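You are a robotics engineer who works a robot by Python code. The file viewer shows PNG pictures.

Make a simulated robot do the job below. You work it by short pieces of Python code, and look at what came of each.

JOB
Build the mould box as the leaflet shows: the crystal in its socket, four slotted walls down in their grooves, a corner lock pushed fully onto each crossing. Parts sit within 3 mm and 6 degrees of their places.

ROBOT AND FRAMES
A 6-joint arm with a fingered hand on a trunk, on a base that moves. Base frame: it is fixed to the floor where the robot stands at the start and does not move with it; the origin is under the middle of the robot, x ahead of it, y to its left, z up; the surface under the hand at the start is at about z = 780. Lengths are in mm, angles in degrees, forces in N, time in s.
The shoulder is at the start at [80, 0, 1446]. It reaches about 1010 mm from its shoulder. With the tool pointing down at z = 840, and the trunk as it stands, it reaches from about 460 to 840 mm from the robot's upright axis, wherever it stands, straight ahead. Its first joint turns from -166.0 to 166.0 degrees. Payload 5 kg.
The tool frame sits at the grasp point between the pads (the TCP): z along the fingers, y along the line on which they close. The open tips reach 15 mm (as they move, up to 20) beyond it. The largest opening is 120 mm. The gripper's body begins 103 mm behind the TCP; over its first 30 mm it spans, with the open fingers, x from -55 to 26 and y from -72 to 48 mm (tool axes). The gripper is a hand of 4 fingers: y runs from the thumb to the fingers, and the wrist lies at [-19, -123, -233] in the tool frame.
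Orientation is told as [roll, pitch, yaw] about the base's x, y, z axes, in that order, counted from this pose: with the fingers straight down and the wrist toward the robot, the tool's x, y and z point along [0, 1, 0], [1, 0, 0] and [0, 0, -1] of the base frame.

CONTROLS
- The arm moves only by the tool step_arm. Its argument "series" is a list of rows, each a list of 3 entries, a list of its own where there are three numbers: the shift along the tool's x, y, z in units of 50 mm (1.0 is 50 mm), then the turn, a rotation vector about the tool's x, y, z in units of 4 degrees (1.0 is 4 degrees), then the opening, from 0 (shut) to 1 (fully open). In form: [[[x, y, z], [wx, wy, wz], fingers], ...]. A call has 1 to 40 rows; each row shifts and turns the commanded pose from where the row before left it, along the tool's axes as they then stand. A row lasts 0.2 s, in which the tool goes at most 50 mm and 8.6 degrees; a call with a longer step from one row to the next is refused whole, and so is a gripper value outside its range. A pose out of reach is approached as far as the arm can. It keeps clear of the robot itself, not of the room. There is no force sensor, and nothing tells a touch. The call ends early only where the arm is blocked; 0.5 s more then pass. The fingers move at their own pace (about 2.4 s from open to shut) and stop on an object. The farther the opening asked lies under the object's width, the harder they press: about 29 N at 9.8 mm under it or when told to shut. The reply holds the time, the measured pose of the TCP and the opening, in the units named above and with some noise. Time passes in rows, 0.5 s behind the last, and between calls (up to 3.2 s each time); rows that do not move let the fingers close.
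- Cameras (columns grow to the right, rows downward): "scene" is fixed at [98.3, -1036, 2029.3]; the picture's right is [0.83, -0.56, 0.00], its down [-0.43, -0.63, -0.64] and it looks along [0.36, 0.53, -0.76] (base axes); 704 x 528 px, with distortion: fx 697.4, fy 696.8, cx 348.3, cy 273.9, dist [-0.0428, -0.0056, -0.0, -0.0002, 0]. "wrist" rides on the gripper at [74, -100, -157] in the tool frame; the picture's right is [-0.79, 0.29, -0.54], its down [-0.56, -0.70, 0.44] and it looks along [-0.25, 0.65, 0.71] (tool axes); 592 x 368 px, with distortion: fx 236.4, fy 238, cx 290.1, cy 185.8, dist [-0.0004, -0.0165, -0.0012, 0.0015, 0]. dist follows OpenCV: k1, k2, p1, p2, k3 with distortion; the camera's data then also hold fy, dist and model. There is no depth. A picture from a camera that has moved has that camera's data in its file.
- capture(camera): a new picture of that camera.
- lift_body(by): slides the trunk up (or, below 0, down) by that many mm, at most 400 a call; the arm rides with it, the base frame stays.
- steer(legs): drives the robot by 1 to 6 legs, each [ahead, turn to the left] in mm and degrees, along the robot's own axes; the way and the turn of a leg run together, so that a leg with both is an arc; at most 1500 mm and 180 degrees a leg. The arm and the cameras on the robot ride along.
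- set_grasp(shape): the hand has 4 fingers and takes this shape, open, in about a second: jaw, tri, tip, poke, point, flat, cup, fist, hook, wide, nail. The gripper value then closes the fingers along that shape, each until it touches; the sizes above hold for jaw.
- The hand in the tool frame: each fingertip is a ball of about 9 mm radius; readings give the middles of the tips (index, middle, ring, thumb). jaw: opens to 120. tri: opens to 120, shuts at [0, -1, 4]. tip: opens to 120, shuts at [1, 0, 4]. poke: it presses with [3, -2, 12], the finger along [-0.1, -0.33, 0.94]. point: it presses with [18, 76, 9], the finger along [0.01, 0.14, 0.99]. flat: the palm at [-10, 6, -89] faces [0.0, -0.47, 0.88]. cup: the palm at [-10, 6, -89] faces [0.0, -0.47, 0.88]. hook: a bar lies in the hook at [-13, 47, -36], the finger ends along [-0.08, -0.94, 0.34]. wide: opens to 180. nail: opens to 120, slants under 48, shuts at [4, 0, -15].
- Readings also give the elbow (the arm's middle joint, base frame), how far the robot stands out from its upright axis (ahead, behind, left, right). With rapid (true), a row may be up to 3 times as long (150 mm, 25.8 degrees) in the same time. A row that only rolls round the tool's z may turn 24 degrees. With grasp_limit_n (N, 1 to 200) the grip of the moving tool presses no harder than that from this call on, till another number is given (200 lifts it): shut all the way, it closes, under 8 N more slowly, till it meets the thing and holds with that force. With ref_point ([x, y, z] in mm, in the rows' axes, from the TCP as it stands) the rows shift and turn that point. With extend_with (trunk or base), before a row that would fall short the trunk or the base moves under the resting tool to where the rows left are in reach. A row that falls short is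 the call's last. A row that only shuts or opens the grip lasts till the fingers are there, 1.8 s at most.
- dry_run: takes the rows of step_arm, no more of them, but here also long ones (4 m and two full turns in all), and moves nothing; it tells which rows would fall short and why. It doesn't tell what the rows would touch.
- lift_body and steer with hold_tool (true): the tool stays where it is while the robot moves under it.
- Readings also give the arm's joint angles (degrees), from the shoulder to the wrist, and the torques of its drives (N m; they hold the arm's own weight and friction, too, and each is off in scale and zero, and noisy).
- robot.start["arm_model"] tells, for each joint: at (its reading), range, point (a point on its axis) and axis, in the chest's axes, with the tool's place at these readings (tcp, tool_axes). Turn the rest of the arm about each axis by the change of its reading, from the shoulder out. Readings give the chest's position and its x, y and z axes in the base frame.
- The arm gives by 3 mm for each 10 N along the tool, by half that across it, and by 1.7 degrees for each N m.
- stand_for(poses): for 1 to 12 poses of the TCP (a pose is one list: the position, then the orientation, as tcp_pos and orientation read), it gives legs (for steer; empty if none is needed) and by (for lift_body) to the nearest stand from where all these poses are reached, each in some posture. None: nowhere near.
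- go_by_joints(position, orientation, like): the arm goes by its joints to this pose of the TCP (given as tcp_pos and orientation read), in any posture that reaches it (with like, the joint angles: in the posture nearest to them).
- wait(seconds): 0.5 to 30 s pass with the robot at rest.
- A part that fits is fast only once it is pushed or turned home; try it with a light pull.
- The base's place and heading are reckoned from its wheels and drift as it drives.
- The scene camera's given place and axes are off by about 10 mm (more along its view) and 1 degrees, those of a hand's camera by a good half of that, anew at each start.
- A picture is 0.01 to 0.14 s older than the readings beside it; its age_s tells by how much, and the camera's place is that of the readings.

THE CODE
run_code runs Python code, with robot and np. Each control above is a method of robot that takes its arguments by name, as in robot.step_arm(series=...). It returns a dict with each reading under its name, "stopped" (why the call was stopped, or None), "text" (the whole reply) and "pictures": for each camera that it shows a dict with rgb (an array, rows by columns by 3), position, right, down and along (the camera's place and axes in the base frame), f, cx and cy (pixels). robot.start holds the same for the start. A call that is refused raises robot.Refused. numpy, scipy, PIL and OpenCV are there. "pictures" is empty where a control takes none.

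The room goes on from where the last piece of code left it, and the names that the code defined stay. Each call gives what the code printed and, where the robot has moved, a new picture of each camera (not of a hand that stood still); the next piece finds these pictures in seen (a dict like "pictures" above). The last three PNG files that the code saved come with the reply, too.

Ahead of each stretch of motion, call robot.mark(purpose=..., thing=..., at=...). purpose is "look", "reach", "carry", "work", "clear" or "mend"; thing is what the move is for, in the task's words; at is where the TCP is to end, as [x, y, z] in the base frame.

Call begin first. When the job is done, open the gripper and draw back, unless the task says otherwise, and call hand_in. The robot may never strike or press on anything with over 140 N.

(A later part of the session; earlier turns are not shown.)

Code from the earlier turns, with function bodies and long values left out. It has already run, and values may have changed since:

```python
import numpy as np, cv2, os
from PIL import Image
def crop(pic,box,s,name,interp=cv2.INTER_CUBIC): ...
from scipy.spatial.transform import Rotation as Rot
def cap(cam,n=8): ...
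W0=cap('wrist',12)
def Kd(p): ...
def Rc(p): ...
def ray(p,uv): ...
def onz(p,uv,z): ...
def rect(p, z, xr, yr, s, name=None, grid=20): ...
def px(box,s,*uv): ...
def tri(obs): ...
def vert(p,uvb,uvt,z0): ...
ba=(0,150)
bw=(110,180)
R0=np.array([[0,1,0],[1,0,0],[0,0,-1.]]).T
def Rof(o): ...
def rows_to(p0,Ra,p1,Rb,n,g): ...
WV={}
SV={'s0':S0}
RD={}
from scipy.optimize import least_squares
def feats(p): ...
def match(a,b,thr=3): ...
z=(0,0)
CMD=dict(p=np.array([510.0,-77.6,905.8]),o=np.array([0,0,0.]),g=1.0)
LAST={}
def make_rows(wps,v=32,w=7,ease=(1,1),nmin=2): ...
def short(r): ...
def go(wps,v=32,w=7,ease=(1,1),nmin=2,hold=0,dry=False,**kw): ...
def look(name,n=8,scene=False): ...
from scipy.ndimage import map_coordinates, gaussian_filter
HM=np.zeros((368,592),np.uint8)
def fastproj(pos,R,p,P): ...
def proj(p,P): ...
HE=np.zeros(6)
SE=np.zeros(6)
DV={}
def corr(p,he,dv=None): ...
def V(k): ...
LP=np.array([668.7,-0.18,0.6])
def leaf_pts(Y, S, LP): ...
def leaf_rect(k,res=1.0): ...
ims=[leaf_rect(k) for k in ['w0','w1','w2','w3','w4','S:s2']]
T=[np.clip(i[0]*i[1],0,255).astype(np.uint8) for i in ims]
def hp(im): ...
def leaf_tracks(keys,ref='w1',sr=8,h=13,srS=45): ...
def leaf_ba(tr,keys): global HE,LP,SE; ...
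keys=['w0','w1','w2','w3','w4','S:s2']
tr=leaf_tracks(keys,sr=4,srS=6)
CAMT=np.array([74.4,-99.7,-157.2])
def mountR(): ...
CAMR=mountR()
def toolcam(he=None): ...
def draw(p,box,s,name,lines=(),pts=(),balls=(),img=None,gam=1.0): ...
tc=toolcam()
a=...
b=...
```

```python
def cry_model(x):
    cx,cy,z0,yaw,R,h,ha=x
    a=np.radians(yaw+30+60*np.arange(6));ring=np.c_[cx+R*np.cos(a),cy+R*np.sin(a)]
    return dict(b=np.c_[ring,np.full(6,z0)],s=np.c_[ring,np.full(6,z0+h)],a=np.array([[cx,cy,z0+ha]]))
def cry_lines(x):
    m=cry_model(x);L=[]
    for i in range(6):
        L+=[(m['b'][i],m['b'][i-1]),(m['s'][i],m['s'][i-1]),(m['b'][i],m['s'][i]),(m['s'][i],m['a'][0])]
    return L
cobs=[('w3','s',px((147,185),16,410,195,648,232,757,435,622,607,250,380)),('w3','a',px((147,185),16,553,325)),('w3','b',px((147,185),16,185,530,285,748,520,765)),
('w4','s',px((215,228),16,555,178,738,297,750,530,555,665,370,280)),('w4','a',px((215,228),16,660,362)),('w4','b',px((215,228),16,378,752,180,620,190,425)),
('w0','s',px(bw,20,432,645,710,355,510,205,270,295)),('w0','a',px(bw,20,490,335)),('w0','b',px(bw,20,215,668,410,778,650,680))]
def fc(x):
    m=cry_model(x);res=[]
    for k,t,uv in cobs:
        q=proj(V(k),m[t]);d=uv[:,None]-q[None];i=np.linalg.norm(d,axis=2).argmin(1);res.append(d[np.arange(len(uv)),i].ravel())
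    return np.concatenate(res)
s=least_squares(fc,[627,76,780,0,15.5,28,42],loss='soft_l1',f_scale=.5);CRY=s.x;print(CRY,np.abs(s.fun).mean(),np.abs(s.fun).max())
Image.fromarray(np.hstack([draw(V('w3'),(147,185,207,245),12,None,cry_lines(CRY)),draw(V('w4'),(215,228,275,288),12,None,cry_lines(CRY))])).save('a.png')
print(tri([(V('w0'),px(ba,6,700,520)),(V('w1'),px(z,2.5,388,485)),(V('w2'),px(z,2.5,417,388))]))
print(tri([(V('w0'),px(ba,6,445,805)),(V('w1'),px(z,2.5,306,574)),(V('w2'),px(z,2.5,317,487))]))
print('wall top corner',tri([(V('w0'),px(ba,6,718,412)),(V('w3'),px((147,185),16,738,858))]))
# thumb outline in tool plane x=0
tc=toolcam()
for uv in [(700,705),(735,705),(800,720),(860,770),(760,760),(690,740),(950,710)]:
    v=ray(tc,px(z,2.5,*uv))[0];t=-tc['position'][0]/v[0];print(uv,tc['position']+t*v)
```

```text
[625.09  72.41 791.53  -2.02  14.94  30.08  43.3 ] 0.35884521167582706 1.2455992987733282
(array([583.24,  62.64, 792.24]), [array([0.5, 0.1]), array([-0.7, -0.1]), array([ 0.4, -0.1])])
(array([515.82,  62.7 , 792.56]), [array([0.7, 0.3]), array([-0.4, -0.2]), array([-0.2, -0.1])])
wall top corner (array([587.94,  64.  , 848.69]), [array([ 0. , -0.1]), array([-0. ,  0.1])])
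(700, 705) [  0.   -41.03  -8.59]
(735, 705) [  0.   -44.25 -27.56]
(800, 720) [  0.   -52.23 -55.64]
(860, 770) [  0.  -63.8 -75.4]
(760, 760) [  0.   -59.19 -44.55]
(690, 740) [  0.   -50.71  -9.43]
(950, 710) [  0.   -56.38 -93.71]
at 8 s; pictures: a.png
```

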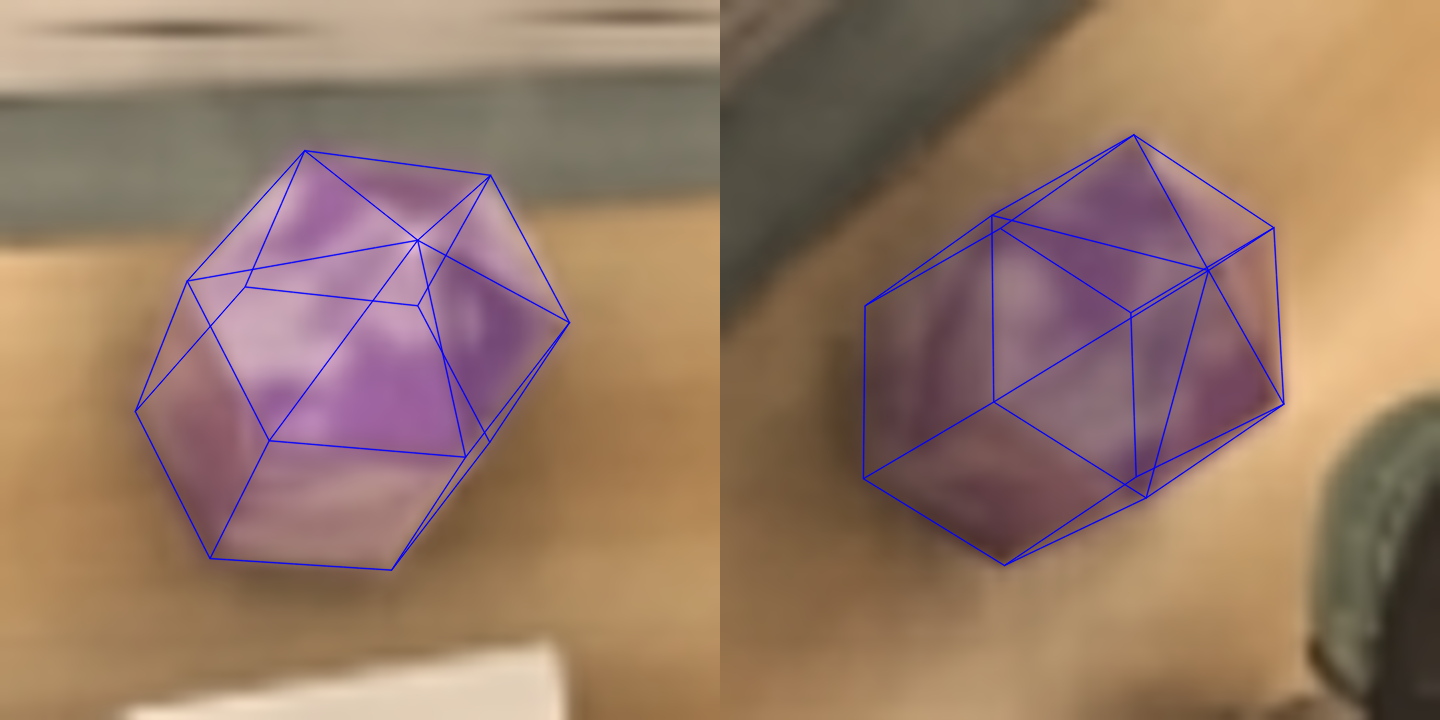

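```python
def toolpose(k):
    c=V(k);t=toolcam()
    R=Rc(c)@Rc(t).T;p=c['position']-R@t['position']
    return p,R
def ori(R): return Rot.from_matrix(R@R0.T).as_euler('xyz',degrees=True)
for k in ['w2','w3','w4']:
    p,R=toolpose(k);print(k,p,ori(R),RD[k]['tcp_pos'],RD[k]['orientation'])
OFF=np.array([-1.5,0.1,1.0])
yaw=-62;Rg=Rof([0,0,yaw])
tg=np.array([CRY[0],CRY[1],814.])-Rg@np.array([0.7,-1,4])
print(tg)
robot.mark(purpose='reach',thing='crystal',at=tg.tolist())
go([(tg-OFF+[0,0,22],yaw,0.42)],v=22);look('w5')
p,R=toolpose('w5');print(p,ori(R))
draw(V('w5'),(220,170,340,320),8,'a.png',cry_lines(CRY),balls=[(p+R@t,8) for t in np.array(RD['w5']['fingertips'])[[0,3]]])
```

```text
w2 [510.32 -77.5  905.67] [ 0.01  0.05 -0.01] [509.6, -77.8, 905.3] [0.0, 0.0, -0.1]
w3 [574.28   0.48 905.88] [  0.02  -0.01 -30.22] [574.0, -0.0, 906.8] [0.1, 0.1, -30.2]
w4 [620.53  66.56 885.49] [  0.06   0.18 -59.86] [620.3, 66.3, 885.9] [0.0, 0.1, -59.8]
[624.94  71.2  818.  ]
cmd [626.44  71.1  839.  ] [  0.   0. -62.] | t 9.7 tcp [625.3, 71.2, 839.3] ori [0.0, 0.1, -61.8] w 49.2 tips [[0.2, 33.7, 5.1], [-11.1, -4.0, -55.5], [-32.7, -7.3, -64.8], [0.4, -35.8, 3.6]] stopped None
[625.72  71.83 838.99] [  0.03   0.22 -61.75]
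at 10 s; pictures: scene, wrist, a.png
```

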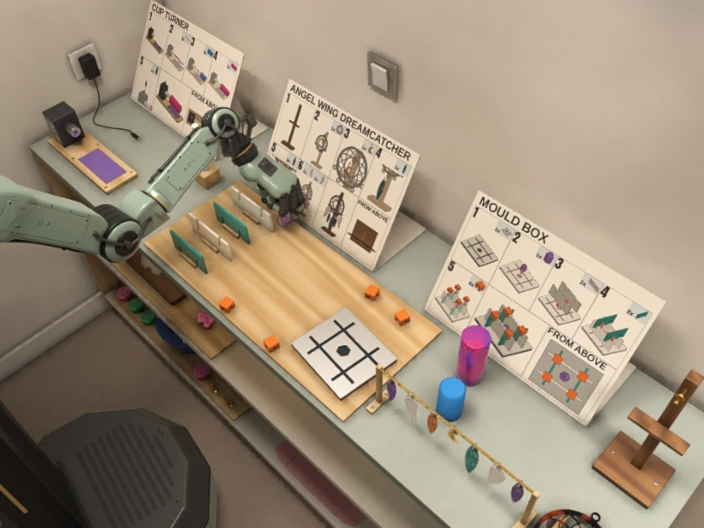

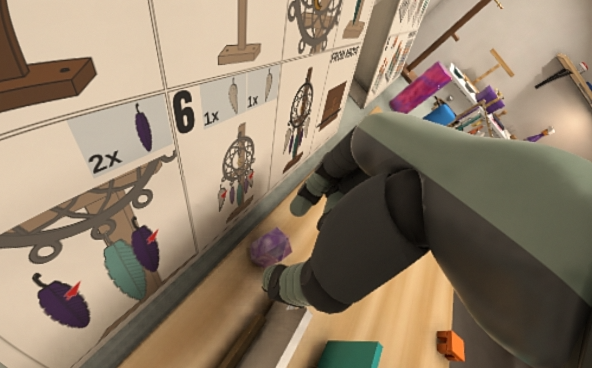

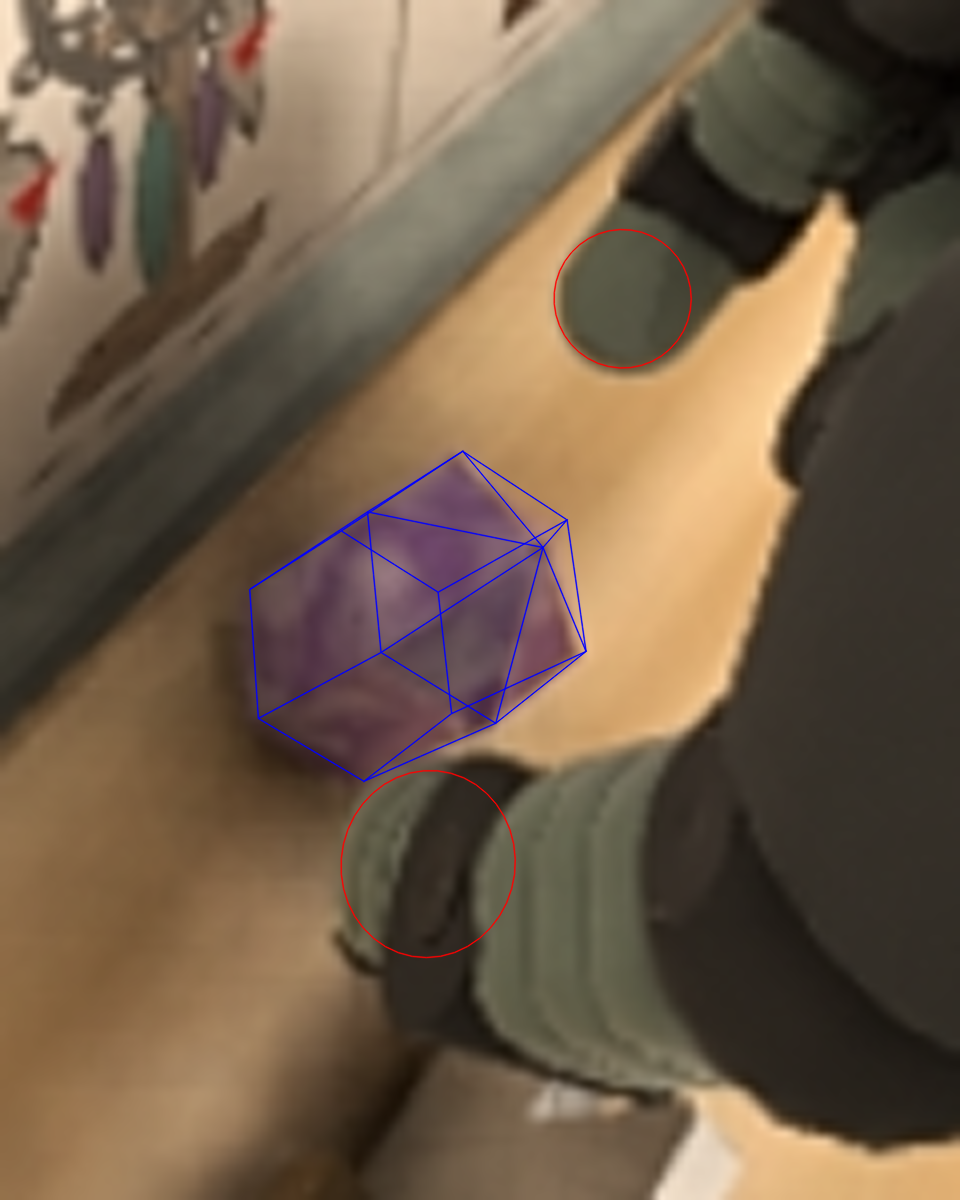

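```python
go([(CMD['p']+[-0.3,0,-21.3],yaw,0.40)],v=12)
def grip(g,n=1,**kw):
    r=robot.step_arm(series=[[[0,0,0],[0,0,0],g]]*n,**kw);CMD['g']=g;LAST['r']=r;print(short(r));return r
look('w6')
grip(0.0,grasp_limit_n=12)
look('w7')
p,R=toolpose('w7');print(p,ori(R))
Image.fromarray(np.hstack([draw(V(k),(240,180,330,310),8,None,cry_lines(CRY),gam=.7) for k in['w6','w7']])).save('a.png')
```

```text
cmd [626.14  71.1  817.7 ] [  0.   0. -62.] | t 10.9 tcp [624.1, 71.2, 818.4] ori [-0.1, 0.1, -61.8] w 48.7 tips [[-0.1, 33.2, 4.8], [-11.1, -4.0, -55.5], [-32.7, -7.3, -64.8], [0.2, -34.3, 4.3]] stopped None
t 12.8 tcp [624.0, 71.1, 818.4] ori [-0.1, 0.1, -61.8] w 26.2 tips [[2.1, 18.9, 4.0], [-11.0, -4.3, -62.4], [-32.9, -8.2, -71.8], [-0.1, -21.9, 2.3]] stopped None
[624.96  71.63 817.95] [ -0.01   0.15 -61.79]
at 13 s; pictures: scene, wrist, a.png
```

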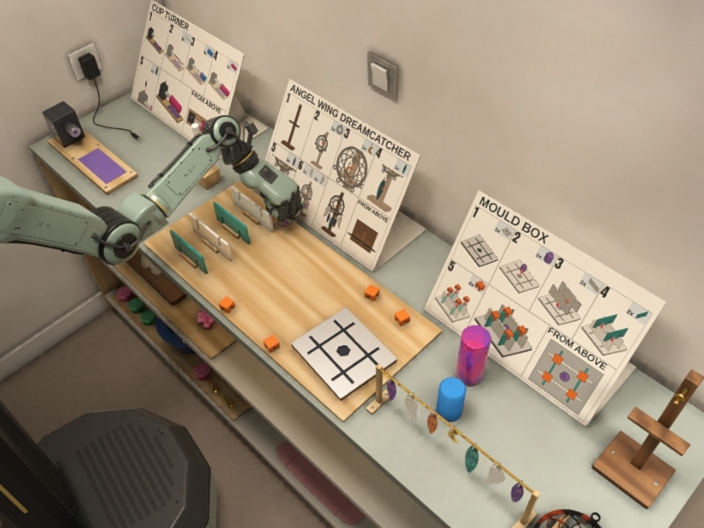

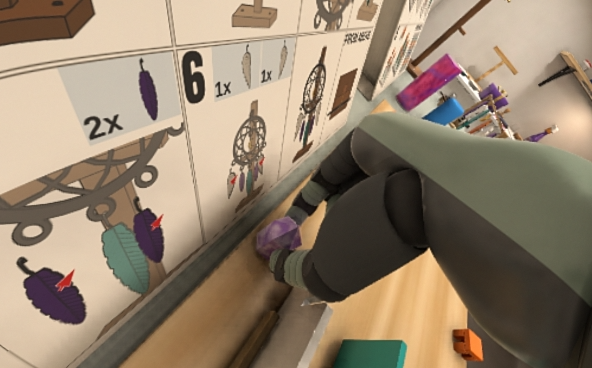

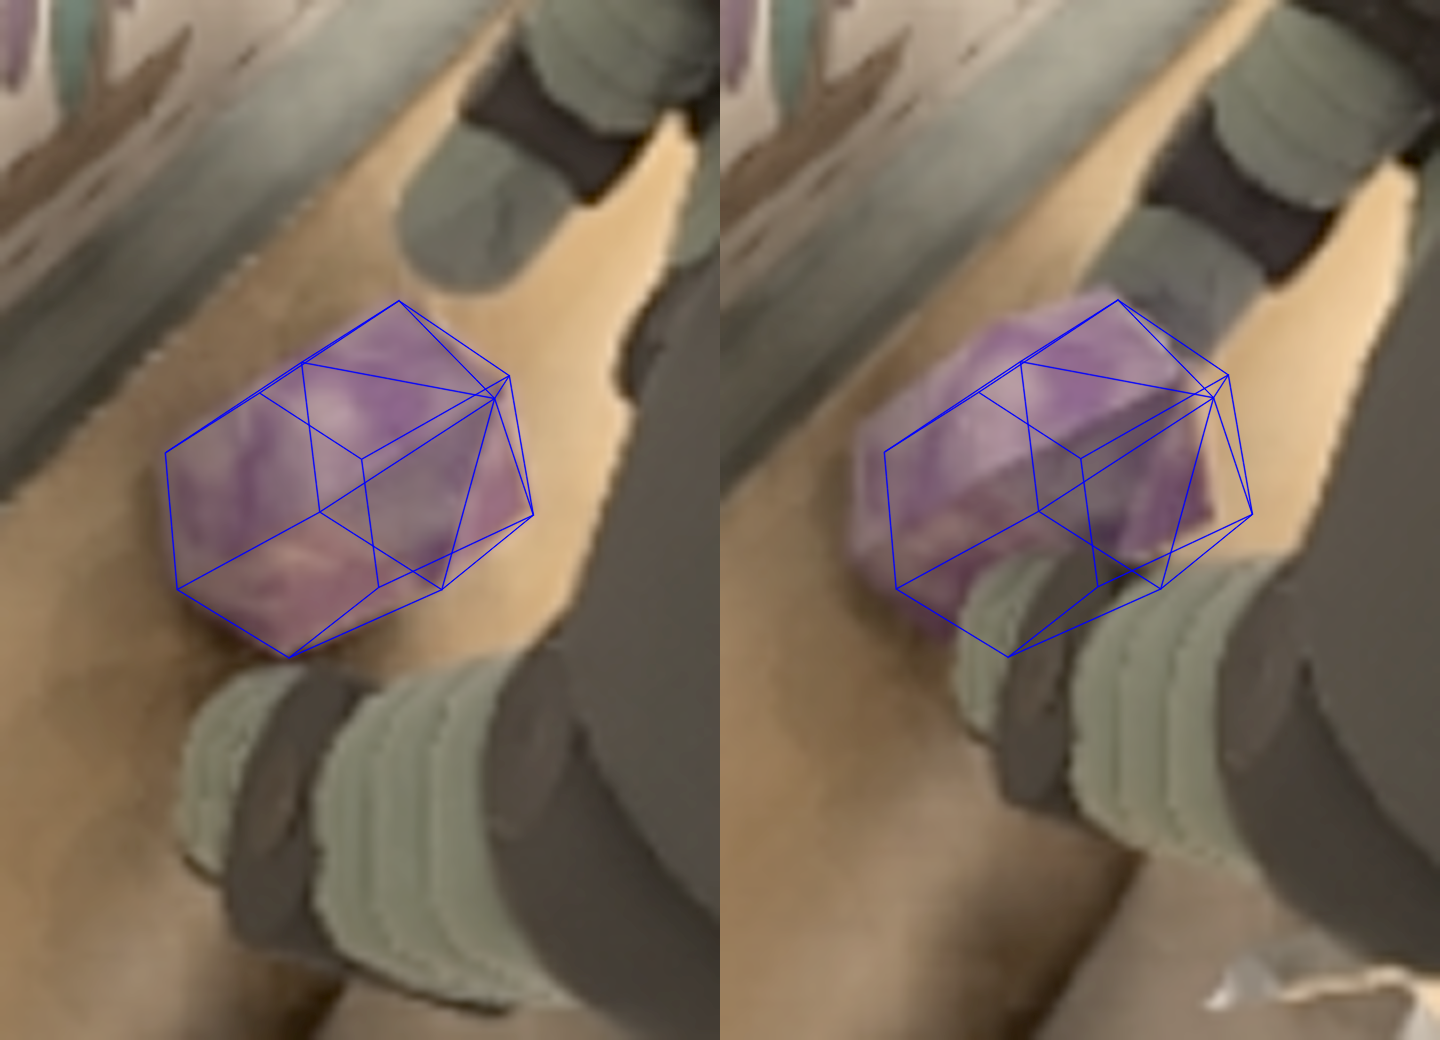

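```python
ims=[rect(V(k),802,(430,640),(-440,-200),3) for k in ['S:s2','w1','w2','w3']]
Image.fromarray(np.vstack([np.hstack(ims[:2]),np.hstack(ims[2:])])).save('a.png')
rect(V('S:s2'),792,(340,780),(-520,220),2,'b.png');
```

```text
at 13 s; pictures: a.png, b.png
```

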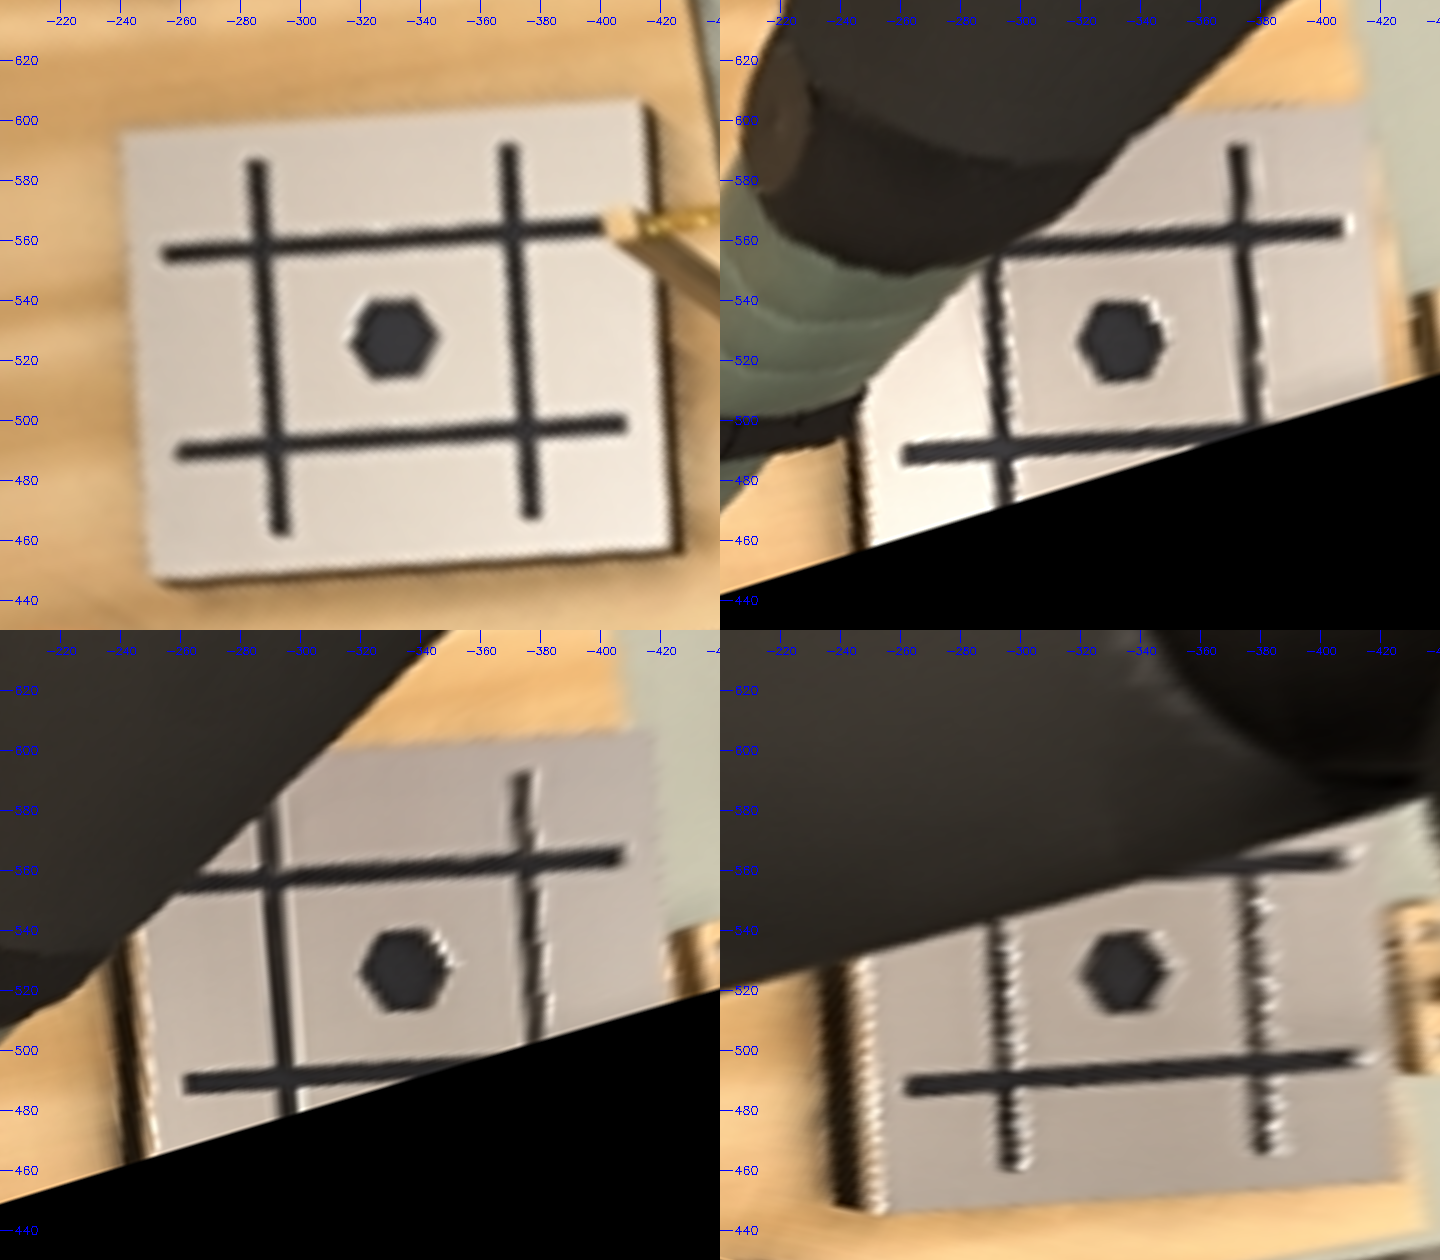

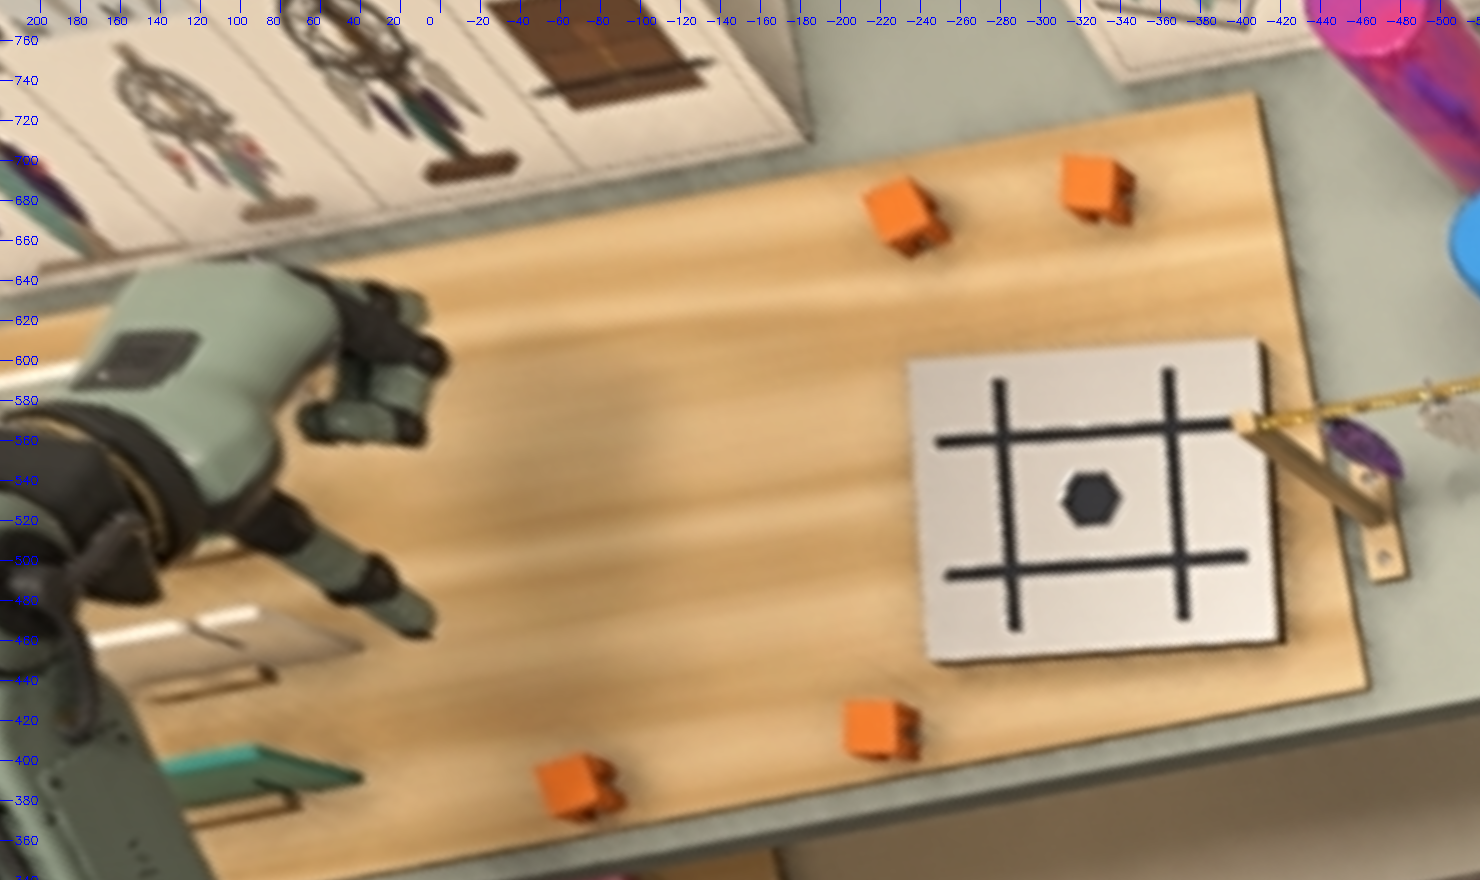

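```python
robot.mark(purpose='carry',thing='crystal',at=[526,-333,825])
go([(CMD['p']+[0,0,30],-62,0),(CMD['p']+[-3,-25,66],-58,0),((560,-200,895),-18,0),((529,-335,880),3.5,0)],v=34)
look('w8',scene=True)
crop(WV['w8'],(0,0,592,368),2.5,'a.png');crop(WV['w8'],(240,195,320,275),12,'b.png')
```

```text
cmd [ 529. -335.  880.] [0.  0.  3.5] | t 16.7 tcp [527.9, -335.2, 880.8] ori [0.0, -0.2, 3.5] w 25.2 tips [[2.1, 18.9, 4.0], [-11.3, -1.8, -68.8], [-32.2, -4.2, -78.2], [-0.1, -21.9, 2.3]] stopped None
at 17 s; pictures: scene, wrist, a.png, b.png
```

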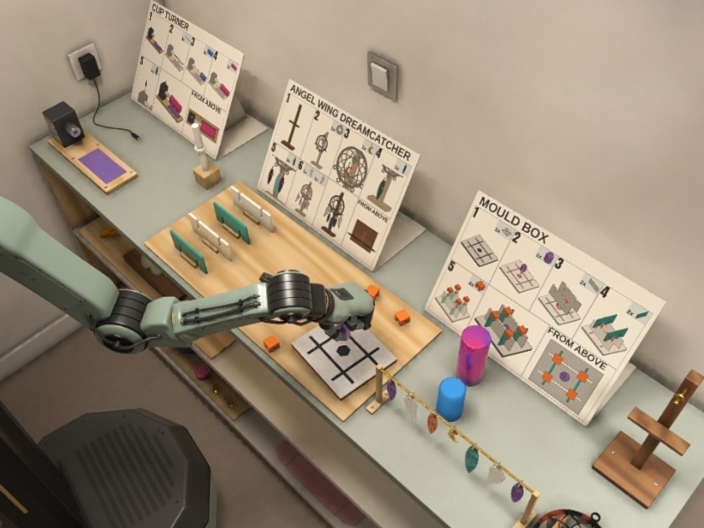

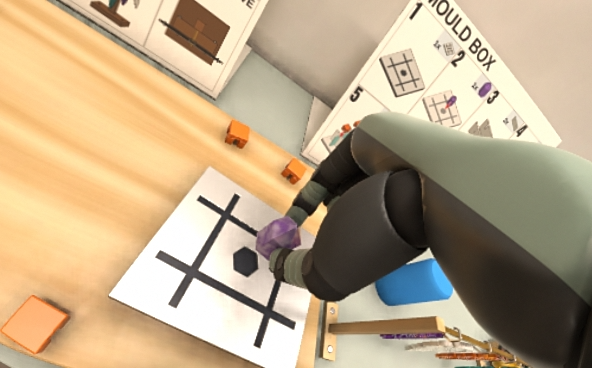

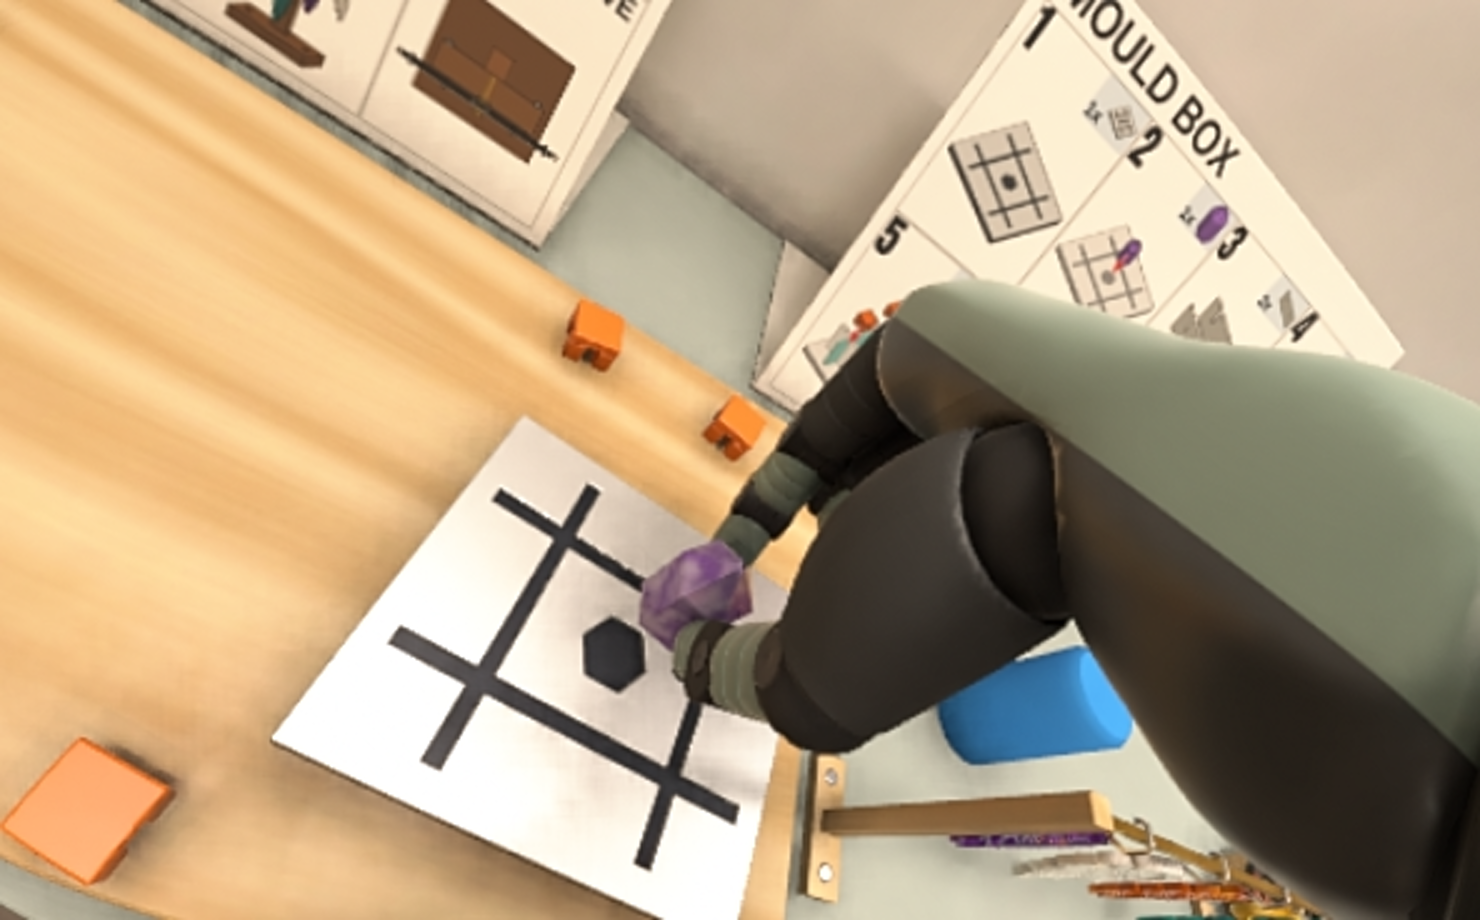

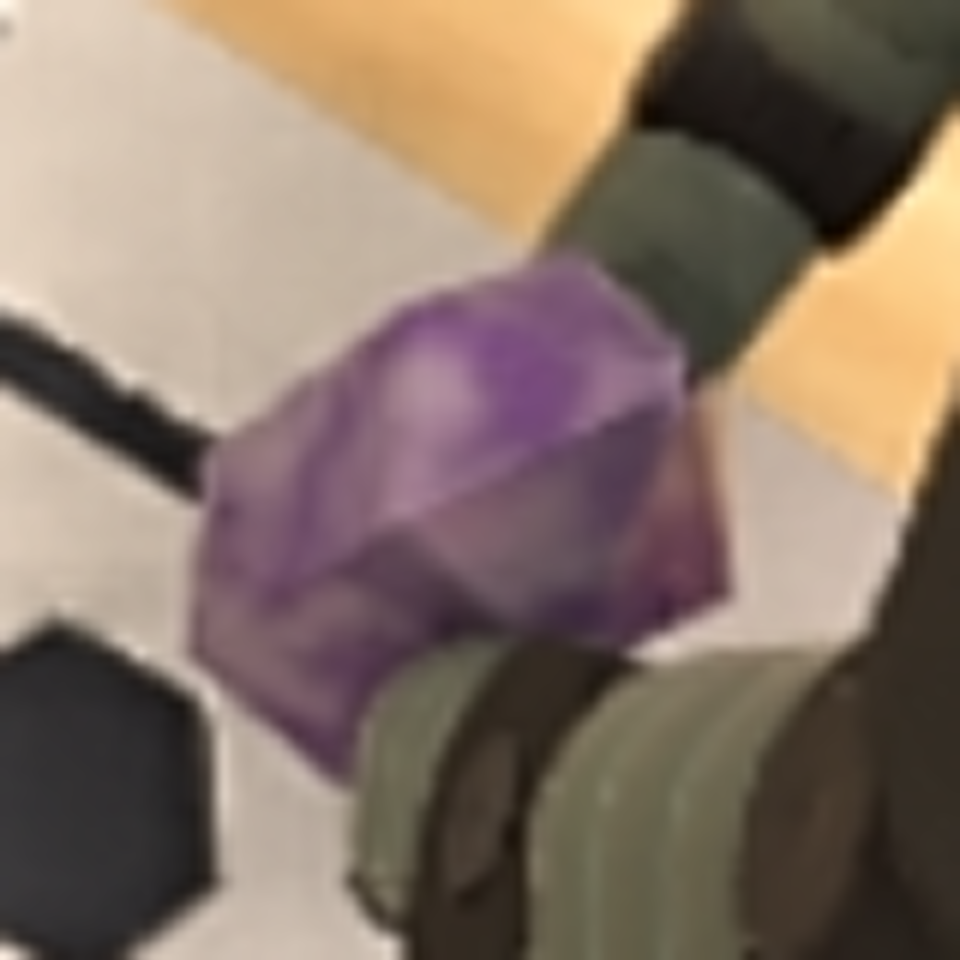

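```python
def edge_obs(p,segs,search=2.5,mask=None,step=3.0,thr=10,trim=1.5,pol=None):
    im=p['rgbf'];out=[];R=Rc(p);Hh,Ww=im.shape[:2]
    ss=np.arange(-search-1,search+1.001,.25)
    for i,(a,b) in enumerate(segs):
        a=np.array(a,float);b=np.array(b,float)
        c=(np.array([a,b])-p['position'])@R
        if (c[:,2]<15).any(): continue
        e=proj(p,[a,b]);L=np.linalg.norm(e[1]-e[0])
        if L<2*trim+.5 or L>2000: continue
        n=max(int((L-2*trim)/step)+1,1);ts=(trim+(np.arange(n)+.5)*(L-2*trim)/n)/L
        P=a+(b-a)*ts[:,None];uv=proj(p,P);tg=proj(p,P+(b-a)*1e-3)-uv;tg/=np.linalg.norm(tg,axis=1)[:,None];nn=np.c_[-tg[:,1],tg[:,0]]
        cc=(P-p['position'])@R
        for t,u,tt,nr,c1 in zip(ts,uv,tg,nn,cc):
            if not(4<u[0]<Ww-5 and 4<u[1]<Hh-5) or (c1[0]**2+c1[1]**2)>2.6*c1[2]**2: continue
            if mask is not None and mask[int(round(u[1])),int(round(u[0]))]: continue
            q=u+ss[:,None,None]*nr+np.array([-1,-.5,0,.5,1])[None,:,None]*tt
            pr=np.stack([map_coordinates(im[...,ch],[q[...,1],q[...,0]],order=1,mode='nearest').mean(1) for ch in range(3)],1)
            d=(pr[4:]-pr[:-4]);g=np.linalg.norm(d,axis=1);s2=ss[2:-2]
            gw=g*np.exp(-.5*(s2/(search*1.2))**2)
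            j=gw.argmax()
            while 0<j<len(g)-1 and max(g[j-1],g[j+1])>g[j]: j=j-1 if g[j-1]>g[j+1] else j+1
            if j<2 or j>len(g)-3 or g[j]<thr: continue
            lo=j
            while lo>0 and g[lo-1]<=g[lo] and g[lo-1]>.5*g[j]: lo-=1
            hi=j
            while hi<len(g)-1 and g[hi+1]<=g[hi] and g[hi+1]>.5*g[j]: hi+=1
            w=g[lo:hi+1]-.5*g[j];s=(w*s2[lo:hi+1]).sum()/w.sum()
            out.append((i,t,*(u+s*nr),*nr,g[j]))
    return np.array(out).reshape(-1,7)
def edge_res(p,segs,ob):
    if len(ob)==0: return np.zeros(0)
    S=np.array(segs,float);i=ob[:,0].astype(int);P=S[i,0]+(S[i,1]-S[i,0])*ob[:,1:2]
    return ((proj(p,P)-ob[:,2:4])*ob[:,4:6]).sum(1)
def Rz(a): return Rot.from_euler('z',a,degrees=True).as_matrix()
def plate_segs(x,outer=True,hexa=True):
    cx,cy,z,yaw,a,b,gx,gy,gw,lx,ly,hr=x;h=gw/2;S=[]
    for s in(-1,1):
        for e in(-h,h):
            for y0,y1 in[(-ly,-gy-h),(-gy+h,gy-h),(gy+h,ly)]: S.append([(s*gx+e,y0,0),(s*gx+e,y1,0)])
            for x0,x1 in[(-lx,-gx-h),(-gx+h,gx-h),(gx+h,lx)]: S.append([(x0,s*gy+e,0),(x1,s*gy+e,0)])
        for t in(-1,1):
            S.append([(s*gx-h,t*ly,0),(s*gx+h,t*ly,0)]);S.append([(t*lx,s*gy-h,0),(t*lx,s*gy+h,0)])
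    if hexa:
        an=np.radians(30+60*np.arange(7))
        for i in range(6): S.append([(hr*np.cos(an[i]),hr*np.sin(an[i]),0),(hr*np.cos(an[i+1]),hr*np.sin(an[i+1]),0)])
    if outer: S+=[[(-a,-b,0),(a,-b,0)],[(a,-b,0),(a,b,0)],[(a,b,0),(-a,b,0)],[(-a,b,0),(-a,-b,0)]]
    return np.array(S)@Rz(yaw).T+[cx,cy,z]
PL=np.array([526.5,-333,802,3.5,75,87,33,42,7,62.5,75,15.8])
def polymask(*polys,base=None):
    m=np.zeros((368,592),np.uint8) if base is None else base.copy()
    for P in polys: cv2.fillPoly(m,[np.round(np.array(P)).astype(np.int32)],1)
    return m
HB=polymask([[345,122],[375,107],[420,112],[480,130],[540,135],[592,155],[592,368],[500,368],[428,256],[345,304],[310,300],[278,288],[266,268],[268,250],[282,215],[296,190],[310,168]])
M8=polymask([[253,232],[285,212],[305,230],[300,260],[268,264],[252,252]],base=HB)
draw(V('w8'),(90,150,340,368),5.5,'a.png',plate_segs(PL));crop(WV['w8'],(140,180,300,350),8,'b.png')
```

```text
at 17 s; pictures: a.png, b.png
```

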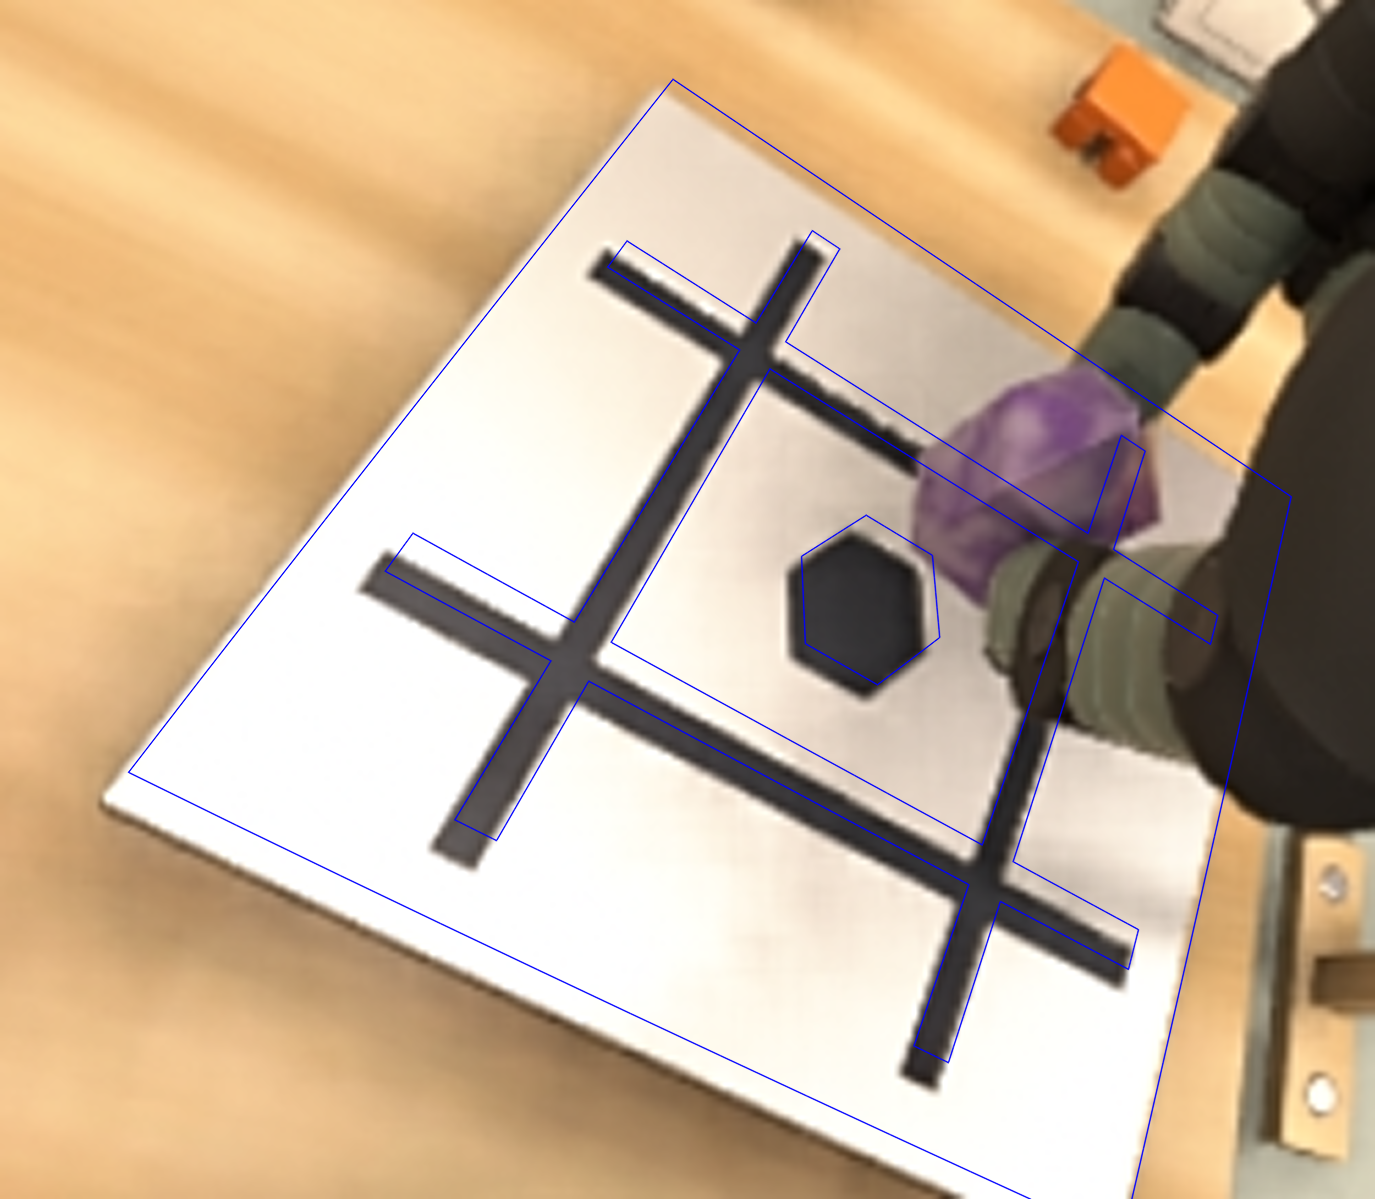

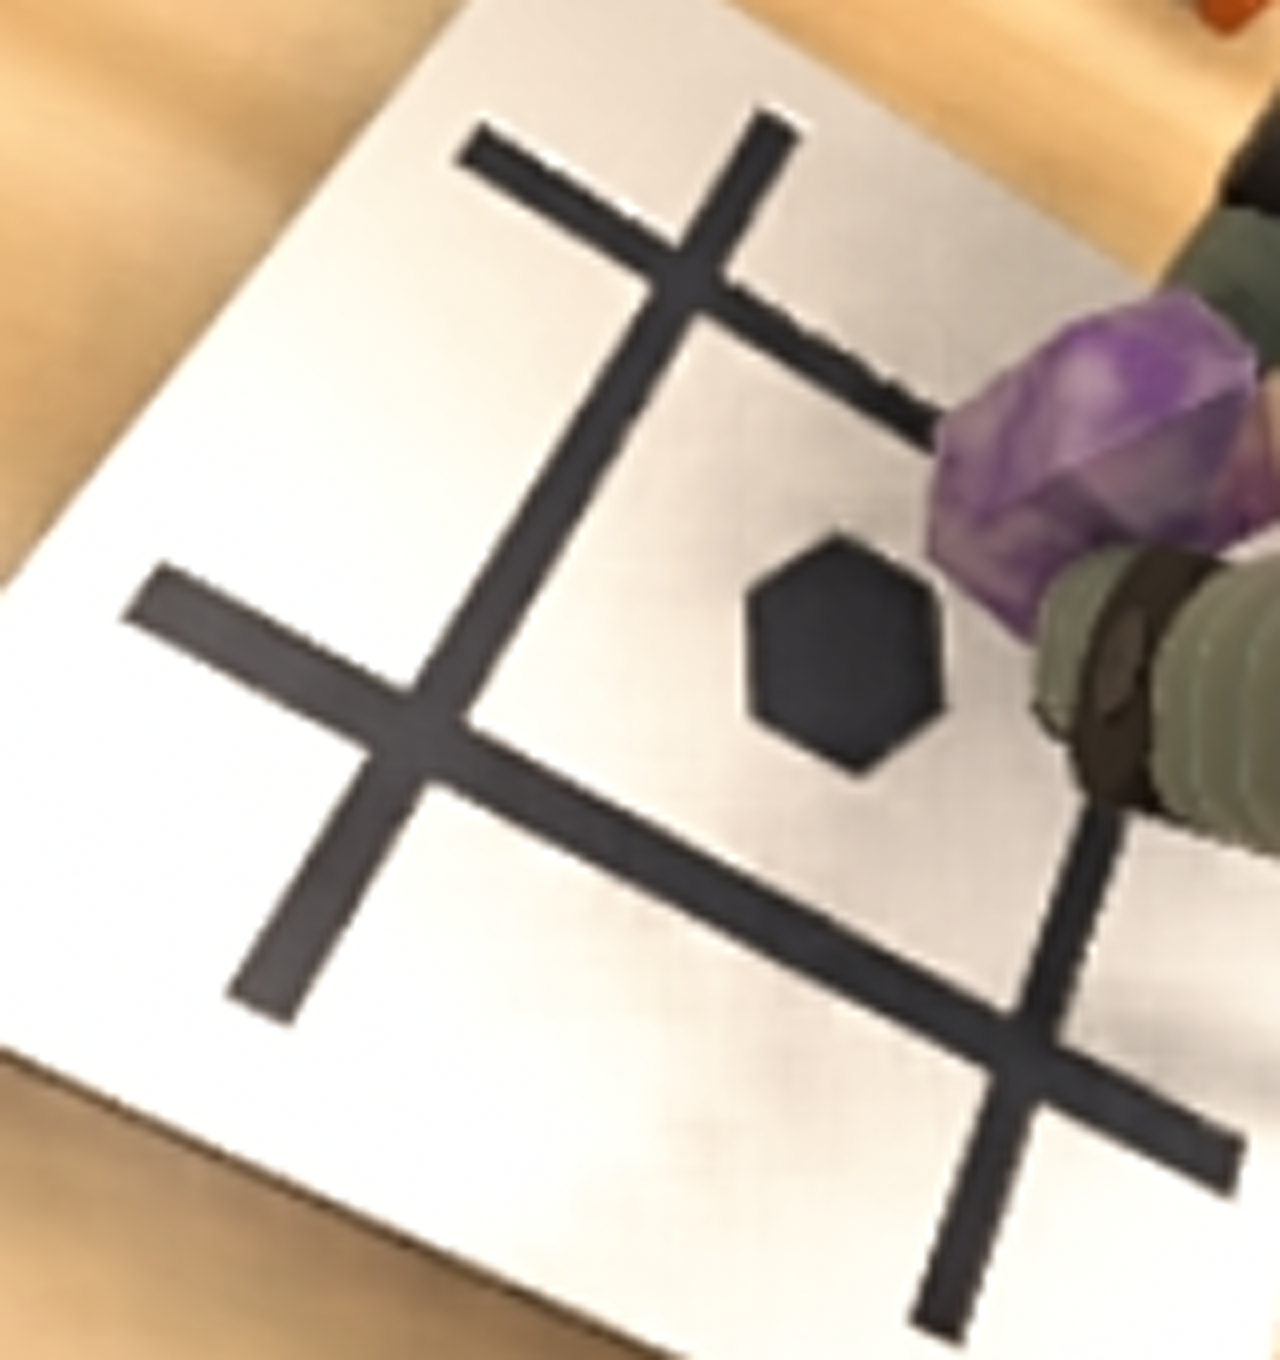

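```python
def plate_segs(x,cam=None,outer=True,hexa=True):
    cx,cy,z,yaw,a,b,gx,gy,gw,lx,ly,hr,dd=x;h=gw/2;S=[];N=[]
    for s in(-1,1):
        for e in(-1,1):
            for y0,y1 in[(-ly,-gy-h),(-gy+h,gy-h),(gy+h,ly)]: S.append([(s*gx+e*h,y0,0),(s*gx+e*h,y1,0)]);N.append((-e,0,0))
            for x0,x1 in[(-lx,-gx-h),(-gx+h,gx-h),(gx+h,lx)]: S.append([(x0,s*gy+e*h,0),(x1,s*gy+e*h,0)]);N.append((0,-e,0))
        for t in(-1,1):
            S.append([(s*gx-h,t*ly,0),(s*gx+h,t*ly,0)]);N.append((0,-t,0));S.append([(t*lx,s*gy-h,0),(t*lx,s*gy+h,0)]);N.append((-t,0,0))
    if hexa:
        an=np.radians(30+60*np.arange(7))
        for i in range(6): S.append([(hr*np.cos(an[i]),hr*np.sin(an[i]),0),(hr*np.cos(an[i+1]),hr*np.sin(an[i+1]),0)]);N.append((-np.cos(an[i]+.5236),-np.sin(an[i]+.5236),0))
    if outer: S+=[[(-a,-b,0),(a,-b,0)],[(a,-b,0),(a,b,0)],[(a,b,0),(-a,b,0)],[(-a,b,0),(-a,-b,0)]];N+=[(0,-1,0),(1,0,0),(0,1,0),(-1,0,0)]
    R=Rz(yaw);S=np.array(S)@R.T+[cx,cy,z]
    if cam is not None:
        fr=((cam-S[:,0])*(np.array(N)@R.T)).sum(1)>0;S[fr,:,2]-=dd
    return S
def fit_plate_single(k,x0,free,mask,searches=(6,3,2,1.5),**kw):
    x=np.array(x0,float);p=V(k)
    for sr in searches:
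        ob=edge_obs(p,plate_segs(x,p['position'],**kw),sr,mask)
        def f(y):
            xx=x.copy();xx[free]=y;return edge_res(p,plate_segs(xx,p['position'],**kw),ob)
        s=least_squares(f,x[free],loss='cauchy',f_scale=.15*sr);x[free]=s.x
    print(k,x,len(ob),np.median(np.abs(s.fun)).round(3));return x
PL=np.array([521.5,-331,802,3.5,75,87,33,42,7,62.5,75,15.8,0.5])
x=fit_plate_single('w8',PL,[0,1,3],M8,(4,3))
x=fit_plate_single('w8',x,[0,1,3,4,5,6,7,8,9,10,11,12],M8,(2,1.5,1.5))
draw(V('w8'),(90,150,340,368),5.5,'a.png',plate_segs(x,V('w8')['position']))
xs=fit_plate_single('S:s2',[526.5,-332,802,3.5,75,87,33,42,7,62.5,75,15.8,0.5],[0,1,3,4,5,6,7,8,9,10,11],None,(2,1.5,1.5))
for k in ['w1','w2','w3']: fit_plate_single(k,xs,[0,1,3],HM,(2,1.5))
```

```text
w8 [ 522.65 -332.16  802.      3.75   75.     87.     33.     42.      7.     62.5    75.     15.8     0.5 ] 418 0.119
w8 [ 522.67 -332.15  802.      3.76   75.04   86.89   33.07   42.09    7.23   63.45   75.91   15.9     0.35] 420 0.082
S:s2 [ 527.08 -331.13  802.      3.71   74.77   87.22   32.96   41.95    6.45 -128.36  541.52   15.42    0.5 ] 390 0.077
w1 [ 526.41 -334.03  802.      3.74   74.77   87.22   32.96   41.95    6.45 -128.36  541.52   15.42    0.5 ] 252 0.208
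w2 [ 526.9  -335.14  802.      3.73   74.77   87.22   32.96   41.95    6.45 -128.36  541.52   15.42    0.5 ] 364 0.189
w3 [ 525.15 -334.84  802.      3.61   74.77   87.22   32.96   41.95    6.45 -128.36  541.52   15.42    0.5 ] 247 0.178
at 17 s; pictures: a.png
```

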